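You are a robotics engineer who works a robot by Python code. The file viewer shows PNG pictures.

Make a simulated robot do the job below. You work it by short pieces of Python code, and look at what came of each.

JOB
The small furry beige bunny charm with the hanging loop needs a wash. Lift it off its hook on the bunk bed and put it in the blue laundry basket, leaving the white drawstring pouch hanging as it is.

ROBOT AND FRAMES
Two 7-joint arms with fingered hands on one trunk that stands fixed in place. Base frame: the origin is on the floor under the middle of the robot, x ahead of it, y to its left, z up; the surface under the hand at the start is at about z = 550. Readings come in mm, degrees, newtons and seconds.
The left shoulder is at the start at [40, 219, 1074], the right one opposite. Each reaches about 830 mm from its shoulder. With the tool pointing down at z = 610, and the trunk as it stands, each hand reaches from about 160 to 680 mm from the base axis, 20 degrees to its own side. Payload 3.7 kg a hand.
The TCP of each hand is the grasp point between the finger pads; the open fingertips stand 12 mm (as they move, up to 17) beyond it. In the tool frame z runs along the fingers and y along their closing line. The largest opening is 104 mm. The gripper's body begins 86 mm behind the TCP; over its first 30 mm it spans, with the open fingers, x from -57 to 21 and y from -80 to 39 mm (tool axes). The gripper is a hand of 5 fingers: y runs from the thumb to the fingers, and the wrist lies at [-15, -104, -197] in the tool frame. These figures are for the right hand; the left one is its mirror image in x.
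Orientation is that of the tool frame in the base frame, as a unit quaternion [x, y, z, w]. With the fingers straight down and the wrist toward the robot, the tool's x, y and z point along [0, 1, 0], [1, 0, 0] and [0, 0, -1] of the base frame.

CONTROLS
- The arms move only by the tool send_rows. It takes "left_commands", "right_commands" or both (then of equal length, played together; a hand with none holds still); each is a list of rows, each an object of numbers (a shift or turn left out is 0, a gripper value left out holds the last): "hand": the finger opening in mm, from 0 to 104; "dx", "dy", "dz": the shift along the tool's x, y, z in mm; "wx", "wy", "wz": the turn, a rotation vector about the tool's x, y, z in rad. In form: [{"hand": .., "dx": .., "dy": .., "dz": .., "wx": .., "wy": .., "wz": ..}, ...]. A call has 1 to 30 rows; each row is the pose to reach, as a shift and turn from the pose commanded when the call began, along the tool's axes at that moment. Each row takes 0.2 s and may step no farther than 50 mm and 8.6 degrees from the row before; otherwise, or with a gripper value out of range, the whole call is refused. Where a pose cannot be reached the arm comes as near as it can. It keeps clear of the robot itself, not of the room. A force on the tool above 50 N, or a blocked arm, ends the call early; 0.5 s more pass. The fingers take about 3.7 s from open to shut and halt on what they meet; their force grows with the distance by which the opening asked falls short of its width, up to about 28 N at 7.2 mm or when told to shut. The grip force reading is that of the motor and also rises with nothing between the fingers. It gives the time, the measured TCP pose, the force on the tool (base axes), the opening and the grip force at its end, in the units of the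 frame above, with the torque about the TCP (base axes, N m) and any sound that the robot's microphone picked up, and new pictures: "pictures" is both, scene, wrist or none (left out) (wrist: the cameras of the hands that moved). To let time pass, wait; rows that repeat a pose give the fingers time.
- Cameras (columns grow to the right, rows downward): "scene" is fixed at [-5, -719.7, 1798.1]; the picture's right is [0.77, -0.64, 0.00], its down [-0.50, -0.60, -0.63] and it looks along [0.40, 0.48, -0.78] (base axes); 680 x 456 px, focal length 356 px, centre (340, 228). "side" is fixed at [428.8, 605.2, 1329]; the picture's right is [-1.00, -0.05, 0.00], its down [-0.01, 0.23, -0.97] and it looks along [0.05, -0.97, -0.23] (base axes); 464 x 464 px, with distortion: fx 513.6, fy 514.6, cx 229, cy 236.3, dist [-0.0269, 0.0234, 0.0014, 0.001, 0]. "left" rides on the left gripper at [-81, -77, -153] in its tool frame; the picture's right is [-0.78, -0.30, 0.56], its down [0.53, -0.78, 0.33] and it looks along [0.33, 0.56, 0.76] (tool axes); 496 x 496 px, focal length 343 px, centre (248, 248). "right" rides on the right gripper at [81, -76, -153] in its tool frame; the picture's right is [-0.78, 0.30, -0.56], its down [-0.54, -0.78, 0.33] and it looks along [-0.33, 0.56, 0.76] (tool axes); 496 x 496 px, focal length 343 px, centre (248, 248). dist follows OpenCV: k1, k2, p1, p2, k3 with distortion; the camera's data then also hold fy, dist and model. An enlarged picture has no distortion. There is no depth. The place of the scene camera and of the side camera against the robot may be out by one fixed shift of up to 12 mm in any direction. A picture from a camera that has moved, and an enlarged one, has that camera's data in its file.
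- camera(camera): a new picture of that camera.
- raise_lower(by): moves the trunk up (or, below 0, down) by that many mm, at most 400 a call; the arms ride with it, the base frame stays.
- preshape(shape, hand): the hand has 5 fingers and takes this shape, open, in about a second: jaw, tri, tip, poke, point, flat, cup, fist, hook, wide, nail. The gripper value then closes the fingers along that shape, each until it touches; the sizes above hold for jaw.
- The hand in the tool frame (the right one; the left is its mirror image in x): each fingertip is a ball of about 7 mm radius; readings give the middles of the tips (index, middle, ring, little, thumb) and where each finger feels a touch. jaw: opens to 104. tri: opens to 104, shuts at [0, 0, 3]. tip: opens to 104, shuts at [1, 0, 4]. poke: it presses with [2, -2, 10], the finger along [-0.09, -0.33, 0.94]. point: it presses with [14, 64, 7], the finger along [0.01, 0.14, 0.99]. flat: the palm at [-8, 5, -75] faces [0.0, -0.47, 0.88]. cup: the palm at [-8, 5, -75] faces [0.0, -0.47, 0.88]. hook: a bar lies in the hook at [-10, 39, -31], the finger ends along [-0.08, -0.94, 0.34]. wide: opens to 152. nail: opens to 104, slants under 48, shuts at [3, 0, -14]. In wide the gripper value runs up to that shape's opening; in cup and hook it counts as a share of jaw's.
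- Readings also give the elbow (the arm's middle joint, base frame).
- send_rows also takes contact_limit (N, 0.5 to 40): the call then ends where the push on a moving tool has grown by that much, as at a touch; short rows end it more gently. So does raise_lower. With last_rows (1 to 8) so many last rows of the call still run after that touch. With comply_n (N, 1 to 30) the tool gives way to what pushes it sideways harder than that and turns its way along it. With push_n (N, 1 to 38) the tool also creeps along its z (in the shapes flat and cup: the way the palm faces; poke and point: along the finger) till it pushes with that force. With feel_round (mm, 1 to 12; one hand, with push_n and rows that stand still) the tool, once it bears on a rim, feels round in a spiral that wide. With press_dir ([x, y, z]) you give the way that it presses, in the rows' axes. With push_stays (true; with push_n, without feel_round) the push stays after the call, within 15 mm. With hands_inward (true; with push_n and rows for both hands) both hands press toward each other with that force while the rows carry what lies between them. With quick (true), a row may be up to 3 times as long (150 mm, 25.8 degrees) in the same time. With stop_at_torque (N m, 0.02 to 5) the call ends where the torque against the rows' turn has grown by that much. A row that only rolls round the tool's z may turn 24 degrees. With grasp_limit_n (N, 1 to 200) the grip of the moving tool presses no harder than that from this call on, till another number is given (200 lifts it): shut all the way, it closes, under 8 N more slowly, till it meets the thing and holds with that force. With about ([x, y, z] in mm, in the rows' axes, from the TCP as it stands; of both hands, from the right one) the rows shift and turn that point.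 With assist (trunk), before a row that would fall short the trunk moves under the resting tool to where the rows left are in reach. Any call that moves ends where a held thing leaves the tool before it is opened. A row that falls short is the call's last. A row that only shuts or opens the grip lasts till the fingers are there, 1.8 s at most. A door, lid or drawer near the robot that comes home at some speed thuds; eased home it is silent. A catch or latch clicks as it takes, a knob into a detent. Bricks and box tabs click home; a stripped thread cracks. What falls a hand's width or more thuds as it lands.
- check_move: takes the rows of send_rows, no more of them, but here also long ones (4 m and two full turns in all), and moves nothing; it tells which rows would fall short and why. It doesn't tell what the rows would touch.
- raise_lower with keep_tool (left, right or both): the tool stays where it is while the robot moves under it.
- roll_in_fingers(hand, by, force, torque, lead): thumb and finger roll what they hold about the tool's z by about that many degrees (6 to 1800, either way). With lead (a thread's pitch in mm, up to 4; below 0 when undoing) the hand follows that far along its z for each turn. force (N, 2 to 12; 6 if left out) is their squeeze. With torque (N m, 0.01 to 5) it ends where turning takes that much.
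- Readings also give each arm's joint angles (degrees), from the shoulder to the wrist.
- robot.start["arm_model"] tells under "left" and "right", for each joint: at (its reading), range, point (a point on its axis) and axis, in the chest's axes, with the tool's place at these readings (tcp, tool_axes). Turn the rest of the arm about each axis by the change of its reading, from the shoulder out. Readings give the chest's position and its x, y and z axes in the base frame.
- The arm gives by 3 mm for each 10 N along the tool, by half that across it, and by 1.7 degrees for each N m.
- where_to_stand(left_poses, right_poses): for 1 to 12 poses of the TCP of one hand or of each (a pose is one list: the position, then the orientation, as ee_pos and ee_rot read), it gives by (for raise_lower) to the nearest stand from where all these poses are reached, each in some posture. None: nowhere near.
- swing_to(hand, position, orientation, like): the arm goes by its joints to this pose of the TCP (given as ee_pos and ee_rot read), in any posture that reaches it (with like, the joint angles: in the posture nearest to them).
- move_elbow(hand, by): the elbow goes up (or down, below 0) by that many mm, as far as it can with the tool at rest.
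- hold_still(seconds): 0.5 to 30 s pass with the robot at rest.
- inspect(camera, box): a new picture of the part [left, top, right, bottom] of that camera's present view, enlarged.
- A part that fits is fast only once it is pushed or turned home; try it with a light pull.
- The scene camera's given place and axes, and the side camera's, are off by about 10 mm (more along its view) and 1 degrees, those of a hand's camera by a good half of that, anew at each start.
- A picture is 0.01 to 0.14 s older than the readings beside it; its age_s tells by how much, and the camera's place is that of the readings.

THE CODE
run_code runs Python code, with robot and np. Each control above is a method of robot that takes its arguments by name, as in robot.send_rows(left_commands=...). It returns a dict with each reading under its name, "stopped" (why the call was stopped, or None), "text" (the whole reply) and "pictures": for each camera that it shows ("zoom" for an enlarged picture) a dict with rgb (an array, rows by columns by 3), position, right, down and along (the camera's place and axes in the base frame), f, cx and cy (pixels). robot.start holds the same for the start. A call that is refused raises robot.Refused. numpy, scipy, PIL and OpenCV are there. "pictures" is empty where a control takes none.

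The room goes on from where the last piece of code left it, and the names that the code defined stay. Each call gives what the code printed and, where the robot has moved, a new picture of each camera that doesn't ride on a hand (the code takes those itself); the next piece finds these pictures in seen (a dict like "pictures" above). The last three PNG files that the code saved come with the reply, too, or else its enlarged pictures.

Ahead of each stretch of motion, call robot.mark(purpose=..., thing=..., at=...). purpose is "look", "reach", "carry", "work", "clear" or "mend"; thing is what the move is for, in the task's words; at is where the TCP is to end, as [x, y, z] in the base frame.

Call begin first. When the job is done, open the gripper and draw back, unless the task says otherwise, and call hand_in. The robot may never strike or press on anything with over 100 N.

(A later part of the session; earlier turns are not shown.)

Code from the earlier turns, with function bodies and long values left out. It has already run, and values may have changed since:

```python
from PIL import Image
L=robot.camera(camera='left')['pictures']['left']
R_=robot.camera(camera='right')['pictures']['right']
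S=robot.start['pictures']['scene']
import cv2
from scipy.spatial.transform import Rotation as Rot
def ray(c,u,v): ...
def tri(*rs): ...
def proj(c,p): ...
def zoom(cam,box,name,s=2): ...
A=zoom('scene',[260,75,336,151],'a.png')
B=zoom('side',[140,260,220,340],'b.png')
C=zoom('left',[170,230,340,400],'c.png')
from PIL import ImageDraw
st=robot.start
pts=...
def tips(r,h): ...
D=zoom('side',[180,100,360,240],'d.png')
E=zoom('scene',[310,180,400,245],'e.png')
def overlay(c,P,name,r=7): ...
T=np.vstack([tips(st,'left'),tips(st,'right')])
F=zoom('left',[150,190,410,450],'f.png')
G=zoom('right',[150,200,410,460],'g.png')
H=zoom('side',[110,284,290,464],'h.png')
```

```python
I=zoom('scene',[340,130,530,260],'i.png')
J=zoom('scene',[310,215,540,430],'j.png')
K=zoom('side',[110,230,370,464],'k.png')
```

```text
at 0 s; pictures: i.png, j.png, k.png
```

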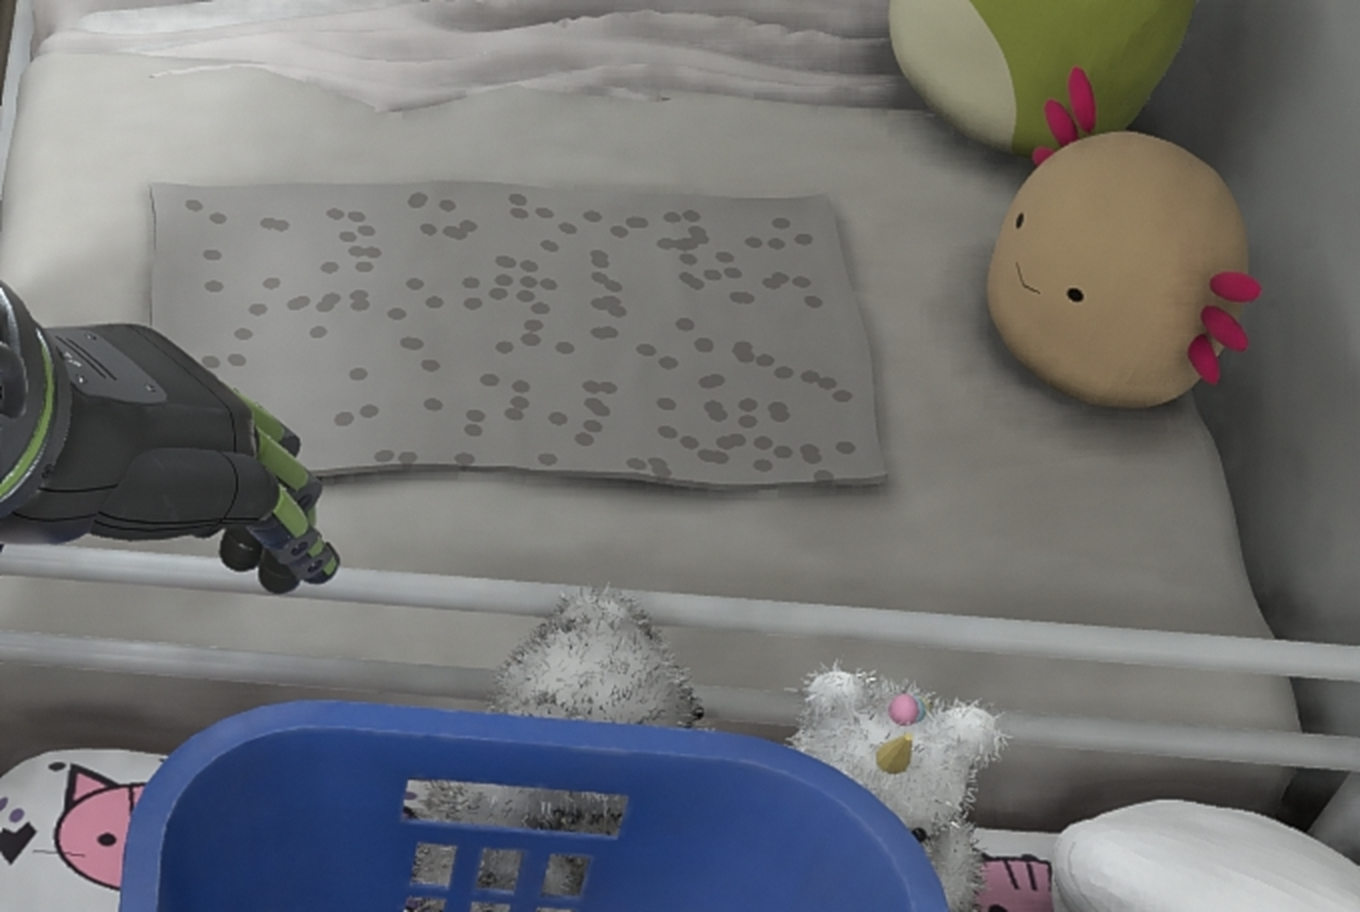

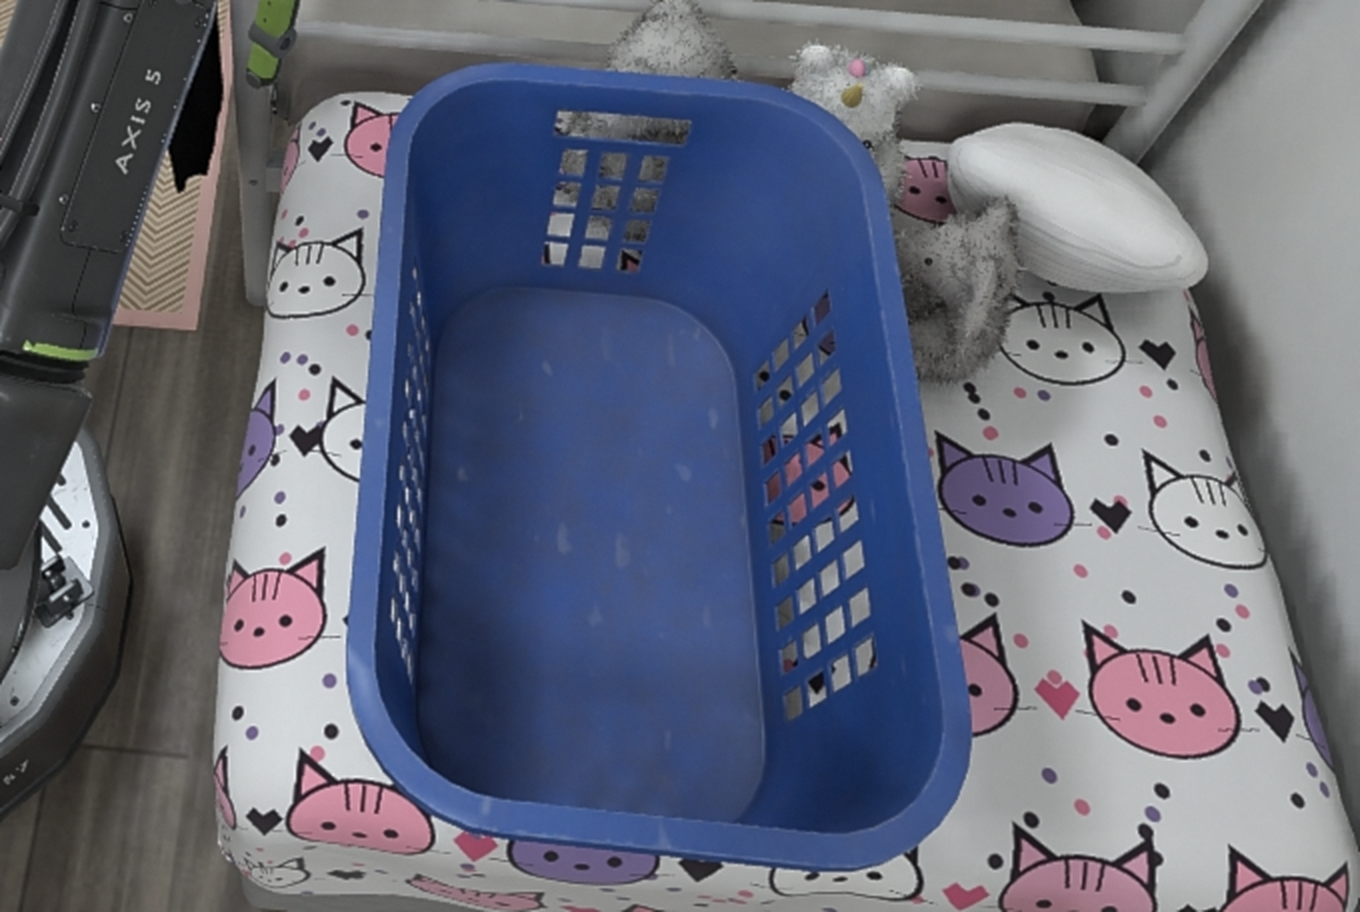

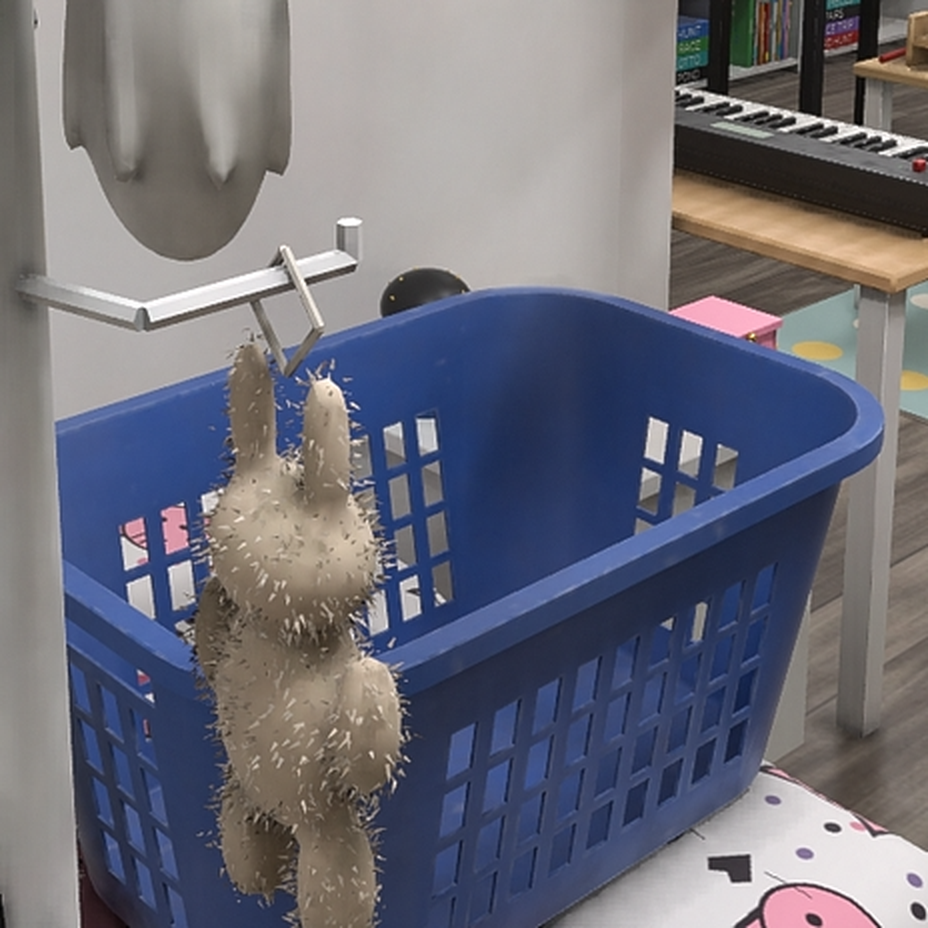

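```python
from scipy.optimize import least_squares
def up2(c):
    p=dict(c);p['f']*=2;p['cx']*=2;p['cy']*=2;return p
L2=up2(L);R2=up2(R_);S2=up2(S)
views={'A':(A,'scene'),'E':(E,'scene'),'I':(I,'scene'),'J':(J,'scene'),'S2':(S2,'scene'),'B':(B,'side'),'D':(D,'side'),'H':(H,'side'),'K':(K,'side'),'C':(C,'left'),'F':(F,'left'),'L2':(L2,'left'),'G':(G,'right'),'R2':(R2,'right')}
known=[('A',T[4],(340,562)),('A',T[0],(787,384)),('A',T[1],(745,357)),('A',T[2],(706,308)),
('E',T[9],(280,733)),('E',T[6],(925,398)),('E',T[7],(1001,443)),('E',T[8],(1077,423)),
('D',T[4],(657,627)),('D',T[2],(121,636)),('D',T[3],(135,560)),('D',T[9],(851,494)),
('F',T[0],(349,143)),('F',T[1],(279,193)),('F',T[2],(196,230)),('F',T[4],(581,885)),
('G',T[5],(474,119)),('G',T[6],(545,173)),('G',T[7],(630,212)),('G',T[8],(772,238)),('G',T[9],(263,888))]
feat={k:[(n,p) for n,p in zip('ABC',v) if p] for k,v in pts.items()}
feat.update({'eye1':[('I',(1019,220)),('L2',(609,128)),('R2',(389,71))],
'eye2':[('I',(1075,295)),('L2',(652,106)),('R2',(416,109))],
'cloth':[('I',(886,480)),('L2',(708,201)),('R2',(350,187))],
'pink':[('I',(904,709)),('L2',(976,99)),('R2',(447,320))],
'catear':[('E',(584,827)),('L2',(843,487)),('R2',(12,366))],
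'cateye':[('J',(286,621)),('K',(784,918+0))],
'heart':[('J',(264,820))],
'rug':[('J',(196,330)),('L2',(853,749))],
'hole':[('J',(865,657)),('K',(427,434)),('G',(474,619))],
'hole2':[('J',(841,672)),('K',(395,444)),('G',(426,628))],
'hole4':[('J',(793,703)),('K',(442,583)),('G',(340,645))],
'nose':[('J',(259,631)),('R2',(95,872))],
'str1':[('A',(940,216)),('L2',(424,293))],'str2':[('A',(1044,222)),('L2',(452,226))],
'slot1':[('J',(558,111)),('R2',(276,395))],'slot2':[('J',(692,121)),('R2',(376,388))],
'mark':[('J',(622,549)),('G',(93,533))]})
for k in ['cateye','heart','hole2','hole4']: feat.pop(k)
cams=['scene','side','left','right']
def corr(c,x):
    M=np.array([c['right'],c['down'],c['along']]).T
    M2=M@Rot.from_rotvec(np.radians(x[3:])).as_matrix()
    p=dict(c);p['position']=c['position']+M@x[:3];p['right'],p['down'],p['along']=M2.T
    return p
def fit():
    names=list(feat)
    x0=np.concatenate([np.zeros(24)]+[tri(*[ray(views[n][0],*p) for n,p in feat[k]])[0] for k in names])
    def res(x):
        V={n:corr(c,x[6*cams.index(k):6*cams.index(k)+6]) for n,(c,k) in views.items()}
        r=[x[:24]/np.array([10,10,14,.8,.8,.8]*2+[5,5,7,.5,.5,.5]*2)]
        def e(n,P,p,mm):
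            c=V[n];z=(P-c['position'])@c['along'];s=np.hypot(2,mm*c['f']/z)
            return (proj(c,P)-p)/s
        for n,P,p in known:r.append(e(n,P,p,1.))
        for i,k in enumerate(names):
            for n,p in feat[k]:r.append(e(n,x[24+3*i:27+3*i],p,.5))
        return np.concatenate(r)
    s=least_squares(res,x0,loss='soft_l1')
    X={k:s.x[6*i:6*i+6] for i,k in enumerate(cams)}
    print({k:v.round(2) for k,v in X.items()},s.cost)
    P={}
    for k in names:
        P[k],e=tri(*[ray(corr(views[n][0],X[views[n][1]]),*p) for n,p in feat[k]]);print(k,P[k],e)
    print(s.fun[24:24+2*len(known)].round(1))
    return X,P
X,P=fit()
```

```text
{'scene': array([ 6.04,  7.41, -3.82, -0.49,  0.12, -0.24]), 'side': array([ 1.87,  3.05, -2.27, -0.05, -0.  , -0.34]), 'left': array([-2.91, -0.43, -4.74, -0.42, -1.11,  0.15]), 'right': array([-6.67,  0.27,  0.54,  0.33, -0.03, -0.06])} 50.08534968403085
tiptop [ 477.5   75.5 1156. ] [0.3, 0.0, 0.3]
tipbase [ 477.1   75.4 1143.1] [0.4, 0.4]
bend [ 530.7  129.3 1143.5] [0.0, 0.0]
looptop [ 495.4   92.7 1152.8] [0.2, 0.2]
loopbot [ 495.    94.2 1113.2] [0.3, 0.3]
loopL [ 483.1  104.8 1132.2] [0.2, 0.2]
loopR [ 506.3   81.3 1133.7] [0.0, 0.0]
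earL [ 482.8  105.9 1116.6] [0.3, 0.3]
earR [ 507.8   80.4 1117.2] [0.5, 0.1, 0.4]
eye1 [1411.4 -135.5  618.3] [1.3, 0.6, 0.9]
eye2 [1381.5 -205.9  616.6] [0.5, 0.6, 0.9]
cloth [1235.2 -192.   516.1] [1.0, 0.6, 1.0]
pink [ 890.1 -400.3  741.4] [0.9, 1.8, 2.4]
catear [594.7 -83.9 649.9] [26.3, 50.0, 27.4]
rug [487.3 114.7 -10.1] [1.5, 1.5]
hole [ 492.9 -722.8  726.9] [0.8, 0.3, 0.5]
nose [ 215.  -393.9  534.7] [1.3, 1.3]
str1 [ 517.8   -9.4 1266.3] [0.1, 0.1]
str2 [ 534.6  -26.1 1266. ] [0.3, 0.3]
slot1 [ 623.5 -283.4  784.1] [0.5, 0.5]
slot2 [ 700.3 -361.8  785.8] [1.0, 1.0]
mark [ 483.1 -538.7  560.7] [0.3, 0.3]
[ 0.2 -0.2 -1.1 -0.1 -0.7 -0.8 -0.1  0.1 -0.1 -1.4  0.3  0.5  0.9  0.4
 -0.4  0.5  0.1  0.8  0.2 -0.5 -0.8 -0.4 -0.3 -0.2  0.3  0.  -0.1  0.5
  0.5  0.2  0.1 -0.7 -0.5 -0.2 -0.1  0.1  0.2  0.6  0.3 -0.1 -0.  -0.3]
at 0 s; pictures: none, as the robot has not moved
```

```python
feat['catear']=[('E',(584,827)),('L2',(820,573)),('R2',(12,366))]
X,P=fit()
V={n:corr(c,X[k]) for n,(c,k) in views.items()}
def plane(r,p0,n):
    o,d=r;n=np.array(n,float);return (o+d*((np.array(p0)-o)@n)/(d@n)).round(1)
ax=(P['looptop']+P['loopbot'])/2
u=P['bend']-P['tipbase'];u/=np.linalg.norm(u);print('hook dir',u)
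nv=ax-V['H']['position'];nv[2]=0
for k,p in {'headc':(425,440),'headl':(305,440),'headr':(545,440),'neck':(425,560),'bodyc':(425,690),'bodyl':(313,670),'bodybot':(425,835),'armr':(580,700),'arml':(283,560)}.items(): print(k,plane(ray(V['H'],*p),ax,nv))
print('head',tri(ray(V['A'],672,790),ray(V['H'],425,440),ray(V['C'],585,520)))
print('armL',tri(ray(V['H'],530,690),ray(V['C'],632,715)))
print('armR',tri(ray(V['H'],322,560),ray(V['C'],742,395)))
print('footR',tri(ray(V['K'],255,885),ray(V['C'],875,525)))
print('root',plane(ray(V['H'],30,62),P['bend'],[0,0,1]))
print('pouch bottom',tri(ray(V['A'],1035,690),ray(V['K'],185,258)))
print('pouch bump L',tri(ray(V['A'],835,586),ray(V['K'],220,185)))
print('basket floor',[plane(ray(V['J'],*p),[0,0,558],[0,0,1]) for p in [(450,295),(730,310),(760,815),(420,790),(590,540)]])
for z in (800,820,840):
  print(z,[plane(ray(V['J'],*p),[0,0,z],[0,0,1]) for p in [(620,72),(370,400),(640,845),(925,430)]],[plane(ray(V['R2'],*p),[0,0,z],[0,0,1]) for p in [(320,357),(190,660)]])
print('mid',plane(ray(V['K'],640,530),[0,0,820],[0,0,1]))
```

```text
{'scene': array([ 5.47,  6.06, -5.61, -0.6 ,  0.15, -0.21]), 'side': array([ 2.25,  1.51, -2.89, -0.19, -0.03, -0.47]), 'left': array([-4.2 , -0.4 , -4.13, -0.41, -0.79, -0.08]), 'right': array([-6.28, -0.32, -0.13,  0.23, -0.13,  0.13])} 14.795549682704312
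tiptop [ 477.3   75.  1155.9] [0.4, 0.1, 0.4]
tipbase [ 476.9   75.  1143. ] [0.4, 0.4]
bend [ 530.6  128.9 1143.3] [0.0, 0.0]
looptop [ 495.2   92.4 1152.7] [0.2, 0.2]
loopbot [ 494.8   93.8 1113. ] [0.3, 0.3]
loopL [ 482.9  104.4 1132. ] [0.2, 0.2]
loopR [ 505.6   80.2 1134.1] [0.0, 0.0]
earL [ 482.5  105.5 1116.4] [0.3, 0.3]
earR [ 507.7   79.8 1116.9] [0.6, 0.1, 0.4]
eye1 [1409.6 -137.7  618.7] [0.8, 0.8, 0.3]
eye2 [1380.  -208.   616.9] [0.8, 0.3, 0.5]
cloth [1232.5 -194.3  517.8] [1.1, 1.5, 2.5]
pink [ 889.4 -401.7  742.2] [0.5, 0.6, 0.8]
catear [619.6 -32.7 535.3] [1.8, 5.4, 4.0]
rug [483.3 105.7   2.5] [2.9, 2.9]
hole [ 492.7 -724.2  723.7] [0.2, 0.3, 0.4]
nose [ 214.3 -392.9  526.6] [0.5, 0.5]
str1 [ 518.4   -8.8 1265.8] [0.1, 0.1]
str2 [ 535.2  -25.5 1265.5] [0.2, 0.2]
slot1 [ 625.8 -282.7  779.7] [0.1, 0.1]
slot2 [ 702.3 -361.9  782.2] [0.8, 0.8]
mark [ 484.2 -539.3  553.7] [0.8, 0.8]
[ 0.3 -0.2 -1.1 -0.2 -0.8 -1.  -0.1 -0.   0.1 -1.5  0.3  0.4  0.9  0.4
 -0.5  0.5 -0.   1.   0.2 -0.4 -0.8 -0.3 -0.1 -0.4  0.4 -0.  -0.2  0.4
  0.4  0.1  0.2 -0.3 -0.6  0.  -0.2  0.2  0.2  0.6  0.1 -0.1  0.2 -0.4]
hook dir [0.70578575 0.70841438 0.00394294]
headc [ 493.    92.8 1054.1]
headl [ 518.5   96.2 1055. ]
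headr [ 467.4   89.4 1053.2]
neck [ 493.3   92.9 1025.5]
bodyc [493.6  92.9 993.8]
bodyl [517.8  96.1 999.7]
bodybot [493.9  92.9 957.4]
armr [459.6  88.4 989.8]
arml [ 523.7   96.9 1026.7]
head (array([ 493.5,   94. , 1055.1]), [0.4, 0.7, 0.3])
armL (array([ 468.8,  119.4, 1012.2]), [0.8, 0.8])
armR (array([ 519.8,   69.7, 1011. ]), [0.1, 0.1])
footR (array([509.6,  81.5, 925.8]), [0.9, 0.9])
root [ 571.2  107.7 1143.3]
pouch bottom (array([ 545.1,   -1.8, 1117.5]), [2.3, 2.3])
pouch bump L (array([ 518.2,   34.6, 1149.9]), [7.3, 7.3])
basket floor [array([ 534.6, -272.4,  558. ]), array([ 724.5, -448.2,  558. ]), array([ 415.5, -745.9,  558. ]), array([ 229.9, -571.1,  558. ]), array([ 468.2, -517.8,  558. ])]
800 [array([ 682.3, -295.7,  800. ]), array([ 327.5, -388. ,  800. ]), array([ 265.2, -707.9,  800. ]), array([ 615.7, -653.8,  800. ])] [array([ 678.9, -296.7,  800. ]), array([ 367.8, -339.6,  800. ])]
820 [array([ 668.5, -304.4,  820. ]), array([ 320.8, -394.9,  820. ]), array([ 259.8, -708.3,  820. ]), array([ 603.2, -655.3,  820. ])] [array([ 663.6, -296.2,  820. ]), array([ 363.3, -337.6,  820. ])]
840 [array([ 654.7, -313.1,  840. ]), array([ 314.1, -401.7,  840. ]), array([ 254.4, -708.8,  840. ]), array([ 590.8, -656.8,  840. ])] [array([ 648.3, -295.6,  840. ]), array([ 358.9, -335.6,  840. ])]
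mid [ 349.4 -386.5  820. ]
at 0 s; pictures: none, as the robot has not moved
```

```python
from scipy.spatial.transform import Slerp
u=np.array([1,1,0])/2**.5; v=np.array([1,-1,0])/2**.5; zz=np.array([0,0,1.])
Rg=Rot.from_matrix(np.array([zz,v,u]).T)
head=np.array([494.3,93.5,1055.])
grasp=head-2*u+2*zz
pre=grasp-55*u
cmd=[np.array(st['right_ee_pos']),Rot.from_quat(st['right_ee_rot'])]
def mkrows(poses,hands=None,base=None):
    p0,R0=base or cmd;rows=[]
    for i,(p,R) in enumerate(poses):
        d=R0.inv().apply(p-p0);w=(R0.inv()*R).as_rotvec()
        r=dict(zip(['dx','dy','dz','wx','wy','wz'],map(float,[*d,*w])))
        if hands is not None:r['hand']=float(hands[i] if np.ndim(hands) else hands)
        rows.append(r)
    return rows
def bez(Ps,t):
    Ps=[np.array(p,float) for p in Ps]
    while len(Ps)>1:Ps=[a*(1-t)+b*t for a,b in zip(Ps,Ps[1:])]
    return Ps[0]
def sm(t):
    t=np.clip(t,0,1);return t*t*(3-2*t)
def slerp(a,b,t):return a*Rot.from_rotvec((a.inv()*b).as_rotvec()*t)
def steps(poses):
    q=[tuple(cmd)]+poses
    return max(np.linalg.norm(a[0]-b[0]) for a,b in zip(q,q[1:])),max(np.degrees((a[1].inv()*b[1]).magnitude()) for a,b in zip(q,q[1:]))
N=22
path=[(bez([cmd[0],cmd[0]+[30,80,-100],pre-130*u,pre],sm(i/N)),slerp(cmd[1],Rg,sm(i/(N-2)))) for i in range(1,N+1)]
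print(steps(path))
for p,R in path[::2]+path[-1:]:print(p.round(),'wrist',(p+R.apply([-15,-104,-197])).round(),'cam',(p+R.apply([81,-76,-153])).round())
c=robot.check_move(right_commands=mkrows(path+[(grasp,Rg),(grasp+16*zz,Rg),(grasp+16*zz-50*u,Rg)]))
print(c)
```

```text
(np.float64(36.76815077896871), np.float64(7.356974094331682))
[ 320. -366. 1219.] wrist [ 215. -382. 1415.] cam [ 244. -286. 1372.]
[ 324. -354. 1206.] wrist [ 212. -382. 1397.] cam [ 245. -284. 1362.]
[ 330. -328. 1183.] wrist [ 205. -375. 1362.] cam [ 246. -275. 1344.]
[ 339. -285. 1155.] wrist [ 197. -354. 1313.] cam [ 245. -256. 1317.]
[ 350. -228. 1127.] wrist [ 188. -314. 1254.] cam [ 243. -224. 1283.]
[ 363. -161. 1101.] wrist [ 183. -256. 1193.] cam [ 242. -180. 1245.]
[ 380.  -94. 1081.] wrist [ 185. -188. 1136.] cam [ 245. -131. 1208.]
[ 400.  -35. 1068.] wrist [ 195. -120. 1090.] cam [ 252.  -83. 1175.]
[ 422.   10. 1060.] wrist [ 211.  -65. 1059.] cam [ 265.  -43. 1152.]
[ 441.   38. 1057.] wrist [ 228.  -29. 1044.] cam [ 279.  -16. 1140.]
[ 452.   52. 1057.] wrist [ 240.  -14. 1042.] cam [ 290.   -3. 1138.]
[ 454.   53. 1057.] wrist [ 241.  -13. 1042.] cam [ 2.920e+02 -1.000e+00  1.138e+03]
{'stopped': None, 'text': 'right hand would fall short: row 10, 11, 12, 13, 14, 15, 16, 17, 18, 19, 20, 21, 22, 23, 24, 25 (row 10: joint 4 at its end (1 is at the shoulder); short by 11.0 mm and 2.0 degrees; another posture of the arm reaches the last pose; with assist the robot looks for a place from which the rows are in reach)\nright fingertips at the last pose, as now bent (base frame): [[500.0, 19.0, 1081.0], [502.0, 19.0, 1064.0], [499.0, 17.0, 1047.0], [484.0, 5.0, 1032.0], [417.0, 101.0, 1075.0]]', 'right hand would fall short': 'row 10, 11, 12, 13, 14, 15, 16, 17, 18, 19, 20, 21, 22, 23, 24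, 25 (row 10: joint 4 at its end (1 is at the shoulder); short by 11.0 mm and 2.0 degrees; another posture of the arm reaches the last pose; with assist the robot looks for a place from which the rows are in reach)', 'right fingertips at the last pose, as now bent (base frame)': [[500.0, 19.0, 1081.0], [502.0, 19.0, 1064.0], [499.0, 17.0, 1047.0], [484.0, 5.0, 1032.0], [417.0, 101.0, 1075.0]], 'pictures': {}}
at 0 s; pictures: scene, side
```

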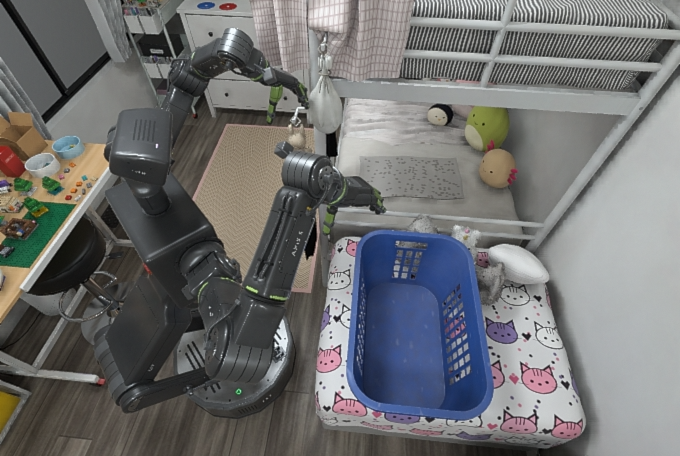

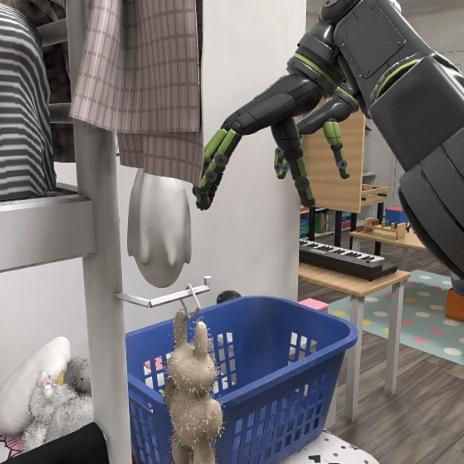

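```python
np.set_printoptions(suppress=True,linewidth=160)
AM=st['arm_model'];chest=np.array(st['chest position']);CA=np.array(st['chest axes']).T
def fk(q,h='right',dz=0):
    m=AM[h];R=np.eye(3);t=np.zeros(3);J=[]
    for i in range(7):
        p=np.array(m['point'][i]);a=np.array(m['axis'][i]);J.append(R@p+t)
        Ri=Rot.from_rotvec(a/np.linalg.norm(a)*np.radians(q[i]-m['at'][i])).as_matrix()
        t=R@(p-Ri@p)+t;R=R@Ri
    o=chest+[0,0,dz]
    return CA@(R@m['tcp']+t)+o,Rot.from_matrix(CA@R@np.array(m['tool_axes']).T),[CA@j+o for j in J]
def ik(p,R,q0,h='right',dz=0,w=.02):
    lo,hi=np.array(AM[h]['range']).T
    def f(q):
        a,b,_=fk(q,h,dz);return np.r_[a-p,200*(b*R.inv()).as_rotvec(),w*(q-q0)]
    s=least_squares(f,np.clip(q0,lo+.1,hi-.1),bounds=(lo,hi),max_nfev=60);return s.x,np.linalg.norm(s.fun[:6])
q0=np.array(st['right_joint angles']);print(fk(q0)[0])
rng=np.random.default_rng(0);lo,hi=np.array(AM['right']['range']).T
def sols(p,R,n=30,dz=0):
    out=[]
    for i in range(n):
        q,e=ik(p,R,rng.uniform(lo,hi),dz=dz,w=.005)
        if e<1:out.append(q)
    for q in sorted(out,key=lambda q:(q[5]>0,fk(q)[2][3][2])):print(q.round(),'elbow',fk(q,dz=dz)[2][3].round())
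sols(grasp,Rg)
Rd=Rot.from_matrix(np.array([u,v,-zz]).T);print()
sols(np.array([490,-515,600]),Rd)
```

```text
[ 318.55701185 -365.15357275 1221.52295927]
[ 30. -11. -48. 119. -39. -74. 122.] elbow [ 206. -142.  814.]
[ 55.   5. -67. 119. -26. -92. 149.] elbow [ 305. -229.  899.]
[ 63.   8. -73. 119. -21. -95. 157.] elbow [ 324. -243.  934.]
[ 77.  10. -86. 119. -11. -99. 172.] elbow [ 348. -257. 1005.]
[ 77.  10. -86. 119. -11. -99. 172.] elbow [ 348. -257. 1005.]
[  92.   10.  -98.  119.   -0. -101. -172.] elbow [ 355. -254. 1083.]
[  92.   10.  -98.  119.   -0. -101. -172.] elbow [ 355. -254. 1083.]
[ 18. -23. -40. 119. 137.  62. -72.] elbow [144. -83. 806.]
[ 36.  -6. -52. 119. 143.  79. -51.] elbow [ 234. -169.  827.]
[ 71.  10. -80. 119. 164.  98. -15.] elbow [ 339. -252.  972.]
[ 114.    3. -116.  119. -164.   98.   32.] elbow [ 334. -219. 1193.]
[ 114.    3. -116.  119. -164.   98.   32.] elbow [ 334. -219. 1193.]
[ 114.    3. -116.  119. -164.   98.   32.] elbow [ 334. -219. 1193.]

[ 29.   1.  51.  73. -19. -56.  -4.] elbow [ 204. -238.  803.]
[ 14.  26.  10.  73.   3. -60.  34.] elbow [ 126. -364.  804.]
[ 13.  33.   1.  73.   8. -60.  42.] elbow [ 119. -393.  819.]
[ 44.  -7.  76.  73. -30. -48. -25.] elbow [ 263. -200.  848.]
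[ 44.  -7.  76.  73. -30. -48. -25.] elbow [ 264. -200.  849.]
[ 25.  56. -44.  73.  25. -52.  72.] elbow [ 134. -473.  907.]
[ 27.  57. -47.  73.  26. -51.  74.] elbow [ 137. -476.  913.]
[ 39.  61. -69.  73.  30. -48.  84.] elbow [ 155. -486.  946.]
[ 42.  61. -73.  73.  31. -47.  85.] elbow [ 158. -488.  952.]
[ 45.  61. -78.  73.  32. -46.  87.] elbow [ 163. -489.  958.]
[ 49.  62. -85.  73.  33. -45.  90.] elbow [ 168. -489.  966.]
[ 57.  62. -97.  73.  34. -43.  95.] elbow [ 180. -489.  981.]
[ 77.   1. 129.  73. -37. -26. -76.] elbow [ 345. -238.  989.]
[  74.   58. -125.   73.   37.  -37.  107.] elbow [ 210. -481. 1014.]
[ 82.   6. 139.  73. -32. -22. -92.] elbow [ 349. -263. 1015.]
[  76.   58. -128.   73.   37.  -36.  109.] elbow [ 214. -479. 1018.]
[  77.   57. -129.   73.   37.  -36.  110.] elbow [ 216. -478. 1020.]
[  86.   52. -147.   73.   38.  -31.  121.] elbow [ 242. -462. 1041.]
[ 54.  -8.  92.  73. 146.  42. 142.] elbow [ 296. -195.  887.]
[ 60.  -7. 102.  73. 143.  38. 134.] elbow [ 313. -198.  913.]
[  38.   60.  -67.   73. -150.   48.  -97.] elbow [ 153. -486.  943.]
[ 70.  -4. 117.  73. 142.  32. 118.] elbow [ 335. -216.  957.]
[  75.   58. -126.   73. -143.   36.  -72.] elbow [ 212. -480. 1016.]
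[  82.   55. -139.   73. -142.   33.  -64.] elbow [ 230. -471. 1031.]
[ 86.  10. 147.  73. 155.  19.  72.] elbow [ 348. -286. 1033.]
[ 86.  10. 147.  73. 155.  19.  72.] elbow [ 348. -286. 1033.]
at 0 s; pictures: none, as the robot has not moved
```

```python
N=24
sh=np.array([40,-219,1074.])
def mk(P1,P2,P3):
    return [(bez([cmd[0],P1,P2,P3,pre],sm(i/N)),slerp(cmd[1],Rg,sm(i/(N-1)))) for i in range(1,N+1)]
path=mk([400,-350,1100],[500,-220,1020],pre-[45,75,0])
print(steps(path))
q=q0.copy()
for p,R in path:
    w=p+R.apply([-15,-104,-197]);q,e=ik(p,R,q)
    print(p.round(),'idx',(p+R.apply([6,59,3])).round(),'wrist',w.round(),round(np.linalg.norm(w-sh)),'cam',(p+R.apply([81,-76,-153])).round(),q.round(),round(e))
c=robot.check_move(right_commands=mkrows(path+[(grasp,Rg),(grasp+16*zz,Rg),(grasp+16*zz-50*u,Rg)]))
print(c['text'])
```

```text
(np.float64(34.96597199917111), np.float64(6.414720069671436))
[ 321. -367. 1218.] idx [ 380. -361. 1215.] wrist [ 216. -383. 1415.] 417 cam [ 245. -287. 1371.] [ 20. 122.  26. 101. 121. -88.  24.] 0
[ 326. -366. 1211.] idx [ 385. -360. 1209.] wrist [ 219. -385. 1406.] 412 cam [ 249. -288. 1366.] [ 20. 121.  25. 103. 120. -87.  25.] 0
[ 333. -363. 1200.] idx [ 393. -359. 1199.] wrist [ 223. -388. 1393.] 405 cam [ 255. -290. 1356.] [ 20. 119.  24. 105. 119. -85.  28.] 0
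[ 344. -358. 1186.] idx [ 403. -355. 1187.] wrist [ 229. -391. 1375.] 395 cam [ 263. -292. 1344.] [ 21. 117.  22. 107. 118. -82.  31.] 0
[ 356. -351. 1170.] idx [ 415. -350. 1172.] wrist [ 236. -392. 1353.] 383 cam [ 273. -293. 1330.] [ 21. 114.  20. 110. 115. -78.  36.] 0
[ 370. -341. 1152.] idx [ 429. -341. 1156.] wrist [ 243. -391. 1329.] 368 cam [ 284. -291. 1313.] [ 21. 111.  18. 114. 112. -74.  41.] 0
[ 384. -326. 1134.] idx [ 443. -329. 1140.] wrist [ 250. -386. 1302.] 352 cam [ 295. -286. 1296.] [ 21. 108.  16. 117. 108. -69.  48.] 0
[ 399. -308. 1116.] idx [ 457. -313. 1124.] wrist [ 256. -376. 1274.] 334 cam [ 305. -278. 1278.] [ 20. 105.  15. 121. 103. -64.  56.] 0
[ 412. -285. 1100.] idx [ 470. -293. 1109.] wrist [ 261. -361. 1246.] 314 cam [ 313. -266. 1260.] [ 17. 104.  13. 126.  97. -57.  66.] 0
[ 423. -258. 1085.] idx [ 480. -269. 1096.] wrist [ 264. -342. 1218.] 293 cam [ 319. -250. 1243.] [ 12. 105.  14. 130.  88. -49.  79.] 0
[ 432. -228. 1073.] idx [ 488. -242. 1085.] wrist [ 264. -317. 1191.] 271 cam [ 321. -231. 1227.] [  3. 107.  18. 135.  75. -43.  98.] 0
[ 438. -195. 1064.] idx [ 493. -213. 1076.] wrist [ 263. -288. 1166.] 250 cam [ 321. -208. 1212.] [-10. 110.  26. 139.  58. -41. 121.] 0
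[ 442. -161. 1058.] idx [ 496. -182. 1070.] wrist [ 259. -256. 1144.] 232 cam [ 318. -183. 1199.] [-24. 114.  36. 143.  40. -45. 144.] 0
[ 443. -126. 1054.] idx [ 496. -151. 1066.] wrist [ 253. -221. 1124.] 219 cam [ 313. -156. 1188.] [-38. 119.  48. 144.  31. -53. 159.] 7
[ 443.  -93. 1052.] idx [ 494. -120. 1064.] wrist [ 247. -186. 1106.] 212 cam [ 307. -130. 1178.] [-53. 126.  61. 144.  25. -63. 168.] 14
[ 442.  -62. 1052.] idx [ 492.  -92. 1063.] wrist [ 241. -152. 1091.] 213 cam [ 300. -104. 1170.] [-66. 133.  73. 144.  21. -76. 172.] 15
[ 441.  -33. 1053.] idx [ 490.  -66. 1063.] wrist [ 237. -119. 1078.] 221 cam [ 294.  -80. 1162.] [-66. 137.  76. 144.  24. -80. 172.] 31
[ 441.   -9. 1054.] idx [ 488.  -44. 1063.] wrist [ 234.  -90. 1068.] 233 cam [ 290.  -59. 1156.] [-66. 142.  79. 142.  27. -82. 172.] 50
[ 442.   11. 1055.] idx [ 488.  -25. 1063.] wrist [ 233.  -66. 1059.] 247 cam [ 287.  -40. 1150.] [-66. 146.  81. 139.  29. -84. 172.] 65
[ 445.   27. 1056.] idx [ 490.  -11. 1063.] wrist [ 233.  -45. 1052.] 261 cam [ 287.  -26. 1145.] [-66. 147.  81. 137.  29. -82. 172.] 78
[ 448.   39. 1057.] idx [ 492.    0. 1063.] wrist [ 236.  -30. 1047.] 273 cam [ 288.  -15. 1141.] [-66. 147.  82. 136.  29. -80. 172.] 88
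[ 451.   47. 1057.] idx [ 495.    8. 1063.] wrist [ 238.  -20. 1043.] 283 cam [ 289.   -7. 1139.] [-66. 147.  82. 135.  29. -78. 172.] 94
[ 453.   52. 1057.] idx [ 497.   12. 1063.] wrist [ 240.  -14. 1042.] 288 cam [ 291.   -3. 1138.] [-66. 147.  82. 134.  29. -77. 172.] 97
[ 454.   53. 1057.] idx [ 498.   14. 1063.] wrist [ 241.  -13. 1042.] 290 cam [ 292.   -1. 1138.] [-66. 147.  82. 134.  29. -77. 172.] 97
right hand would fall short: row 14, 15, 16, 17, 18, 19, 20, 21, 22, 23, 24, 25, 26, 27 (row 14: joint 4 at its end (1 is at the shoulder); short by 22.0 mm and 4.0 degrees; another posture of the arm reaches the last pose; with assist the robot looks for a place from which the rows are in reach)
right fingertips at the last pose, as now bent (base frame): [[500.0, 19.0, 1081.0], [502.0, 19.0, 1064.0], [499.0, 17.0, 1047.0], [484.0, 5.0, 1032.0], [417.0, 101.0, 1075.0]]
at 0 s; pictures: scene, side
```

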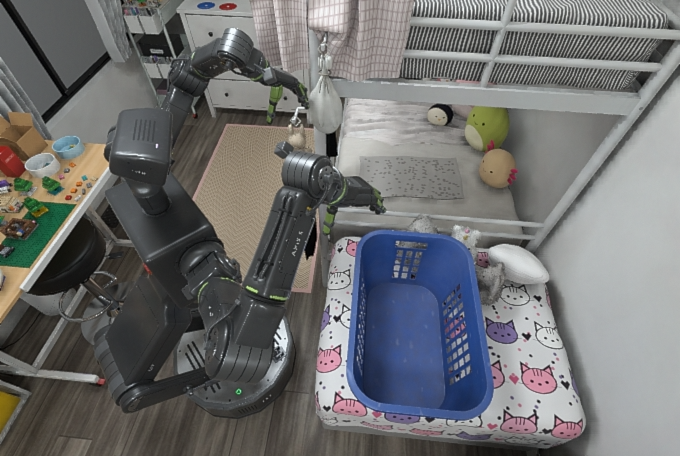

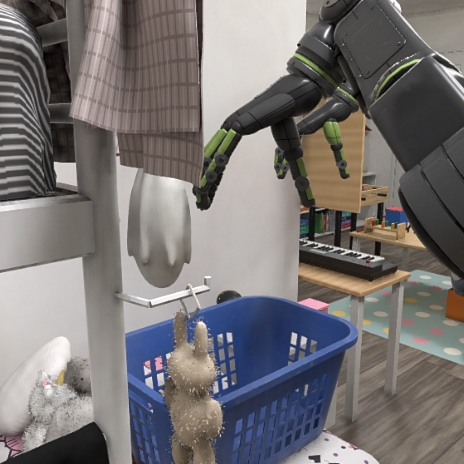

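```python
for like in ([55,5,-67,125,-26,-92,149],[60,8,-70,125,155,92,-28]):
    qe,e=ik(pre,Rg,np.array(like,float));print(qe.round(),e)
    for t in np.linspace(0,1,11):
        p,R,J=fk(q0+(qe-q0)*t);print(p.round(),'idx',(p+R.apply([6,59,3])).round(),'cam',(p+R.apply([81,-76,-153])).round(),'wr',J[5].round(),'el',J[3].round())
def mkw(Ws,rt=1.):
    w0=cmd[0]+cmd[1].apply([-15,-104,-197]);w1=pre+Rg.apply([-15,-104,-197]);out=[]
    for i in range(1,N+1):
        R=slerp(cmd[1],Rg,sm(i/N/rt));out.append((bez([w0,*Ws,w1],sm(i/N))-R.apply([-15,-104,-197]),R))
    return out
for Ws in ([[330,-400,1280],[400,-220,1000]],[[380,-400,1250],[440,-220,980]],[[300,-250,1400],[280,-80,1150]],[[350,-420,1150],[350,-220,850]]):
    path=mkw(Ws);print(Ws,steps(path))
    print(robot.check_move(right_commands=mkrows(path+[(grasp,Rg),(grasp+16*zz,Rg),(grasp+16*zz-50*u,Rg)]))['text'][:330])
```

```text
[ 53.  10. -68. 131. -27. -97. 147.] 0.0011284090244869655
[ 319. -365. 1222.] idx [ 378. -359. 1219.] cam [ 243. -284. 1375.] wr [ 214. -380. 1419.] el [  -4. -481. 1249.]
[ 346. -427. 1156.] idx [ 404. -437. 1152.] cam [ 296. -345. 1319.] wr [ 243. -433. 1354.] el [  10. -512. 1194.]
[ 375. -461. 1082.] idx [ 429. -484. 1075.] cam [ 347. -382. 1251.] wr [ 275. -458. 1282.] el [  31. -531. 1136.]
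[ 408. -466. 1009.] idx [ 457. -498. 1000.] cam [ 394. -391. 1182.] wr [ 310. -455. 1209.] el [  60. -536. 1079.]
[ 444. -442.  946.] idx [ 490. -479.  939.] cam [ 434. -370. 1121.] wr [ 341. -423. 1144.] el [  94. -529. 1025.]
[ 482. -391.  902.] idx [ 525. -433.  898.] cam [ 464. -322. 1077.] wr [ 365. -367. 1091.] el [ 133. -507.  977.]
[ 517. -318.  883.] idx [ 557. -362.  882.] cam [ 477. -255. 1056.] wr [ 375. -296. 1054.] el [ 173. -474.  938.]
[ 540. -228.  891.] idx [ 579. -272.  894.] cam [ 468. -177. 1058.] wr [ 369. -216. 1034.] el [ 212. -430.  910.]
[ 542. -128.  926.] idx [ 581. -171.  933.] cam [ 434. -101. 1079.] wr [ 343. -136. 1029.] el [ 247. -378.  892.]
[515. -29. 985.] idx [555. -72. 992.] cam [ 373.  -39. 1109.] wr [ 299.  -66. 1033.] el [ 275. -319.  885.]
[ 454.   53. 1057.] idx [ 498.   14. 1063.] cam [ 292.   -1. 1138.] wr [ 241.  -12. 1042.] el [ 295. -257.  888.]
[ 56.  12. -71. 131. 155.  99. -30.] 0.0013169469103066734
[ 319. -365. 1222.] idx [ 378. -359. 1219.] cam [ 243. -284. 1375.] wr [ 214. -380. 1419.] el [  -4. -481. 1249.]
[ 372. -349. 1195.] idx [ 429. -334. 1206.] cam [ 258. -326. 1344.] wr [ 241. -433. 1355.] el [   9. -512. 1194.]
[ 419. -321. 1183.] idx [ 470. -306. 1210.] cam [ 277. -351. 1305.] wr [ 274. -459. 1284.] el [  30. -531. 1137.]
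[ 458. -291. 1184.] idx [ 502. -283. 1222.] cam [ 300. -358. 1263.] wr [ 308. -455. 1212.] el [  59. -536. 1081.]
[ 491. -262. 1188.] idx [ 529. -267. 1233.] cam [ 324. -345. 1223.] wr [ 340. -423. 1148.] el [  94. -529. 1028.]
[ 517. -232. 1187.] idx [ 553. -250. 1231.] cam [ 346. -312. 1189.] wr [ 364. -367. 1096.] el [ 134. -509.  983.]
[ 538. -194. 1177.] idx [ 573. -225. 1214.] cam [ 362. -263. 1165.] wr [ 376. -295. 1061.] el [ 176. -477.  946.]
[ 548. -143. 1156.] idx [ 584. -182. 1183.] cam [ 368. -202. 1150.] wr [ 369. -215. 1041.] el [ 217. -434.  920.]
[ 540.  -80. 1127.] idx [ 579. -121. 1143.] cam [ 360. -134. 1143.] wr [ 344. -136. 1035.] el [ 254. -383.  905.]
[ 509.  -10. 1093.] idx [ 550.  -51. 1102.] cam [ 335.  -65. 1141.] wr [ 300.  -66. 1037.] el [ 284. -325.  900.]
[ 454.   53. 1057.] idx [ 498.   14. 1063.] cam [ 292.   -1. 1138.] wr [ 241.  -12. 1042.] el [ 306. -264.  905.]
[[330, -400, 1280], [400, -220, 1000]] (np.float64(37.239343810043465), np.float64(6.137076974670486))
right hand would fall short: row 17, 18, 19, 20, 21, 22, 23, 24, 25, 26, 27 (row 17: joint 1, 7 at its end (1 is at the shoulder); short by 27.0 mm and 6.0 degrees; another posture of the arm reaches the last pose; with assist the robot looks for a place from which the rows are in reach)
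right fingertips at the last pose, as now
[[380, -400, 1250], [440, -220, 980]] (np.float64(39.04338312306289), np.float64(6.137076974670486))
right hand would fall short: row 16, 17, 18, 19, 20, 21, 22, 23, 24, 25, 26, 27 (row 16: joint 1, 7 at its end (1 is at the shoulder); short by 9.0 mm and 2.0 degrees; another posture of the arm reaches the last pose; with assist the robot looks for a place from which the rows are in reach)
right fingertips at the last pose, as 
[[300, -250, 1400], [280, -80, 1150]] (np.float64(36.66513235027735), np.float64(6.137076974670486))
right hand would fall short: row 16, 17, 18, 19, 20, 21, 22, 23, 24, 25, 26, 27 (row 16: joint 2 at its end (1 is at the shoulder); short by 7.0 mm and 2.0 degrees; another posture of the arm reaches the last pose; with assist the robot looks for a place from which the rows are in reach)
right fingertips at the last pose, as now
[[350, -420, 1150], [350, -220, 850]] (np.float64(41.80282555439065), np.float64(6.137076974670486))
right hand would fall short: row 15, 16, 17, 18, 19, 20, 21, 22, 23, 24, 25, 26, 27 (row 15: joint 1, 7 at its end (1 is at the shoulder); short by 21.0 mm and 4.0 degrees; another posture of the arm reaches the last pose; with assist the robot looks for a place from which the rows are in reach)
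right fingertips at the last pose
at 0 s; pictures: scene, side
```

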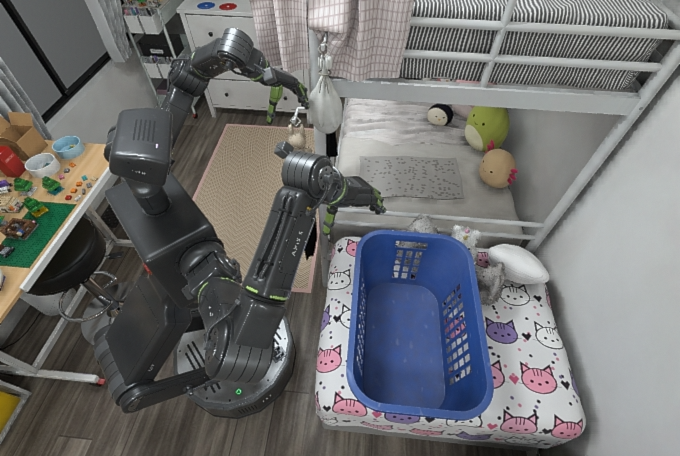

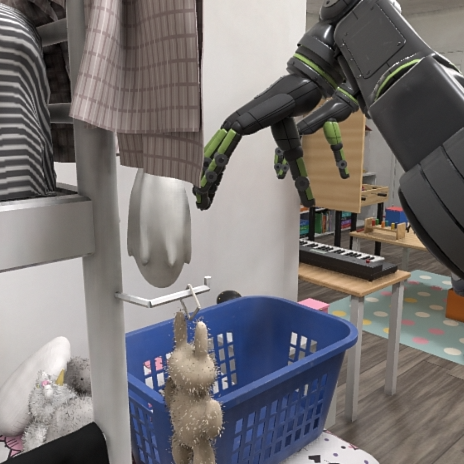

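```python
HP=np.array([[6,66,3],[6,60,-40],[15,40,-80],[-43,60,-19],[-50,35,-85],[0,-62,2],[10,-50,-60],[81,-76,-153],[0,-30,-120]])
def dpouch(p):
    c=np.array([545,-2,np.clip(p[2],1165,1400)]);return np.linalg.norm(p-c)-50
TL=tips(st,'left')
for off,yaw in (([-75,0,-35],0),([-80,15,-30],8),([-90,30,-20],10),([-100,50,-10],12),([-90,50,-10],15),([-80,30,-25],10)):
    pp=grasp+off[0]*u+off[1]*v+off[2]*zz;Rp=Rot.from_euler('z',yaw,degrees=True)*Rg
    qe,e=ik(pp,Rp,np.array([45,12,-62,132,148,92,-35.]));m=[];ml=[];dev=[]
    for t in np.linspace(0,1,41):
        p,R,J=fk(q0+(qe-q0)*t);W=p+R.apply(HP);m.append(min(map(dpouch,W)));ml.append(np.linalg.norm(W[:,None]-TL[None],axis=2).min())
        d=(pp-cmd[0]);d/=np.linalg.norm(d);dev.append(np.linalg.norm(np.cross(p-cmd[0],d)))
    print(off,yaw,pp.round(),qe.round(),round(e),'el',J[3].round(),'wr',J[5].round(),'pouch',round(min(m)),'left',round(min(ml)),'dev',round(max(dev)))
bc=np.array([470,-510,0.]);e1=np.array([.718,.696,0]);e2=np.array([.696,-.718,0])
rim=[bc+a*e1+b*e2+812*zz for a in np.linspace(-280,280,29) for b in (-183,183)]+[bc+a*e1+b*e2+812*zz for b in np.linspace(-183,183,19) for a in (-280,280)]
rim=np.array(rim)
def rimclear(J):
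    S_=np.array([J[3]+(J[5]-J[3])*t for t in np.linspace(0,1,15)]);return np.linalg.norm(S_[:,None]-rim[None],axis=2).min()
def Rdrop(yaw,pitch,roll):
    return Rot.from_euler('z',yaw,degrees=True)*Rd*Rot.from_euler('y',pitch,degrees=True)*Rot.from_euler('x',roll,degrees=True)
for yaw in (-30,0,30,60):
  for pitch,roll in ((0,0),(0,25),(25,0),(25,25)):
    R=Rdrop(yaw,pitch,roll);p=bc+20*e1+20*e2+610*zz
    q,e=ik(p,R,np.array([55,55,-95,70,150,30,-30.]));J=fk(q)[2]
    print(yaw,pitch,roll,q.round(),round(e),'el',J[3].round(),'wr',J[5].round(),round(rimclear(J)),R.apply([1,0,0]).round(2))
```

```text
[-75, 0, -35] 0 [ 440.   39. 1022.] [ 42.  13. -67. 134. 145.  92. -35.] 0 el [ 256. -270.  846.] wr [ 227.  -27. 1007.] pouch 71 left 155 dev 147
[-80, 15, -30] 8 [ 447.   25. 1027.] [ 43.  22. -62. 137. 156.  81. -34.] 0 el [ 251. -320.  858.] wr [ 245.  -70. 1012.] pouch 66 left 155 dev 122
[-90, 30, -20] 10 [ 450.    7. 1037.] [ 43.  26. -58. 139. 163.  78. -34.] 0 el [ 248. -345.  869.] wr [ 252.  -94. 1022.] pouch 64 left 156 dev 111
[-100, 50, -10] 12 [ 458.  -14. 1047.] [ 54.  37. -68. 140. 164.  75. -20.] 9 el [ 259. -396.  926.] wr [ 261. -118. 1020.] pouch 62 left 151 dev 99
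[-90, 50, -10] 15 [ 465.   -7. 1047.] [ 85.  42. -99. 137. 164.  73.   7.] 10 el [ 286. -418. 1049.] wr [ 277. -127. 1017.] pouch 38 left 131 dev 100
[-80, 30, -25] 10 [ 458.   14. 1032.] [ 43.  25. -59. 137. 162.  76. -34.] 0 el [ 249. -340.  867.] wr [ 259.  -87. 1017.] pouch 65 left 153 dev 114
-30 0 0 [  23.   21.    6.   67.  164.   76. -116.] 0 el [ 173. -337.  811.] wr [ 457. -413.  807.] 8 [0.97 0.26 0.  ]
-30 0 25 [  83.   44. -147.   46.  124.  -41.   71.] 0 el [ 273. -430. 1026.] wr [ 481. -503.  833.] 145 [0.97 0.26 0.  ]
-30 25 0 [  78.   58. -147.   75.  164.   32.   25.] 53 el [ 208. -483. 1020.] wr [ 333. -483.  755.] 48 [0.88 0.23 0.42]
-30 25 25 [  84.   57. -147.   64.  122.   -8.   71.] 0 el [ 219. -480. 1038.] wr [ 391. -528.  806.] 114 [0.88 0.23 0.42]
0 0 0 [  81.   57. -147.   68.  164.   16.  -10.] 62 el [ 217. -479. 1027.] wr [ 368. -506.  777.] 82 [0.71 0.71 0.  ]
0 0 25 [  82.   44. -147.   44.  132.  -36.   33.] 0 el [ 271. -431. 1023.] wr [ 480. -513.  833.] 146 [0.71 0.71 0.  ]
0 25 0 [  76.   63. -135.   72.  164.   15.   -5.] 0 el [ 188. -496. 1023.] wr [ 356. -505.  782.] 76 [0.64 0.64 0.42]
0 25 25 [  64.   57. -113.   42.  150.  -33.    1.] 0 el [ 205. -475.  984.] wr [ 414. -579.  806.] 118 [0.64 0.64 0.42]
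30 0 0 [  85.   57. -147.   68.  164.    6.  -34.] 10 el [ 219. -479. 1040.] wr [ 388. -508.  801.] 103 [0.26 0.97 0.  ]
30 0 25 [  76.   46. -131.   39.  130.  -40.   -3.] 0 el [ 261. -437. 1004.] wr [ 483. -522.  833.] 141 [ 0.26  0.97 -0.  ]
30 25 0 [ 46.  63. -85.  51. 160. -24. -45.] 0 el [ 157. -493.  964.] wr [ 372. -577.  782.] 84 [0.23 0.88 0.42]
30 25 25 [ 58.  42. -97.   8. 147. -62. -35.] 15 el [ 250. -415.  938.] wr [ 445. -596.  813.] 98 [0.23 0.88 0.42]
60 0 0 [ 58.  63. -97.  55. 140. -23. -59.] 0 el [ 175. -493.  985.] wr [ 401. -552.  807.] 106 [-0.26  0.97  0.  ]
60 0 25 [  71.   45. -119.   32.  131.  -47.  -40.] 0 el [ 260. -430.  986.] wr [ 491. -528.  833.] 134 [-0.26  0.97  0.  ]
60 25 0 [ 52.  44. -87.   8. 159. -64. -72.] 15 el [ 232. -425.  927.] wr [ 410. -615.  791.] 82 [-0.23  0.88  0.42]
60 25 25 [ 60.  40. -92.   8. 134. -69. -57.] 43 el [ 263. -406.  946.] wr [ 470. -578.  828.] 109 [-0.23  0.88  0.42]
at 0 s; pictures: none, as the robot has not moved
```

```python
pp=grasp-72*u+2*v-22*zz;Rp=Rg
qe,e=ik(pp,Rp,np.array([54,15,-72,134,153,98,-25.]))
m=[];rc=[]
for t in np.linspace(0,1,41):
    p,R,J=fk(q0+(qe-q0)*t);m.append(min(map(dpouch,p+R.apply(HP))));rc.append(rimclear(J))
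print(qe.round(),e,J[3].round(),min(m),min(rc))
def show(r):
    print(r['stopped'],{k:r[k] for k in r if k.startswith('right') or k in('time','chest position','left_ee_pos') or 'sound' in k})
if min(m)>45 and min(rc)>95:
    robot.mark(purpose='reach',thing='bunny charm',at=grasp.round().tolist())
    r=robot.preshape(shape='tri',hand='right');show(r)
    r=robot.swing_to(hand='right',position=pp.tolist(),orientation=Rp.as_quat().tolist(),like=qe.tolist());show(r)
    cmd=[pp,Rp]
    W=corr(robot.camera(camera='right')['pictures']['right'],X['right'])
    W2=up2(W);W2['rgb']=np.array(Image.fromarray(W['rgb']).resize((992,992),Image.LANCZOS))
    overlay(W2,[P[k] for k in ('tiptop','tipbase','looptop','loopbot','loopL','loopR')]+[head]+list(tips(r,'right')),'w.png',r=2)
```

```text
[ 54.  15. -74. 134. 152.  99. -27.] 0.0004569930396818692 [ 295. -284.  896.] 46.863279540131046 107.97348733441073
None {'time': 0.9, 'left_ee_pos': [425.2, 13.5, 1231.7], 'right_ee_pos': [319.7, -367.0, 1220.4], 'right_ee_rot': [0.707, 0.707, 0.0, 0.0], 'right_ft_force': [0.0, -0.2, -0.1], 'right_wrist_torque': [-0.02, 0.02, 0.02], 'right_opening': 102.2, 'right_gripper_force': 0.0, 'right_shape': 'tri', 'right_fingertips': [[7.7, 57.8, 3.9], [-8.9, 59.1, 4.2], [-25.3, -7.6, -50.9], [-36.3, -10.3, -55.0], [0.1, -59.6, 1.3]], 'right_joint angles': [19.4, 123.0, 26.1, 101.1, 121.7, -88.8, 23.4], 'right_elbow': [-2.9, -481.6, 1247.2], 'chest position': [0.1, -1.9, 1073.0]}
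Traceback (most recent call last):
  File "code14", line 13, in <module>
    r=robot.swing_to(hand='right',position=pp.tolist(),orientation=Rp.as_quat().tolist(),like=qe.tolist());show(r)
Refused: it found no way there; nothing moved
at 1 s; pictures: scene, side
```

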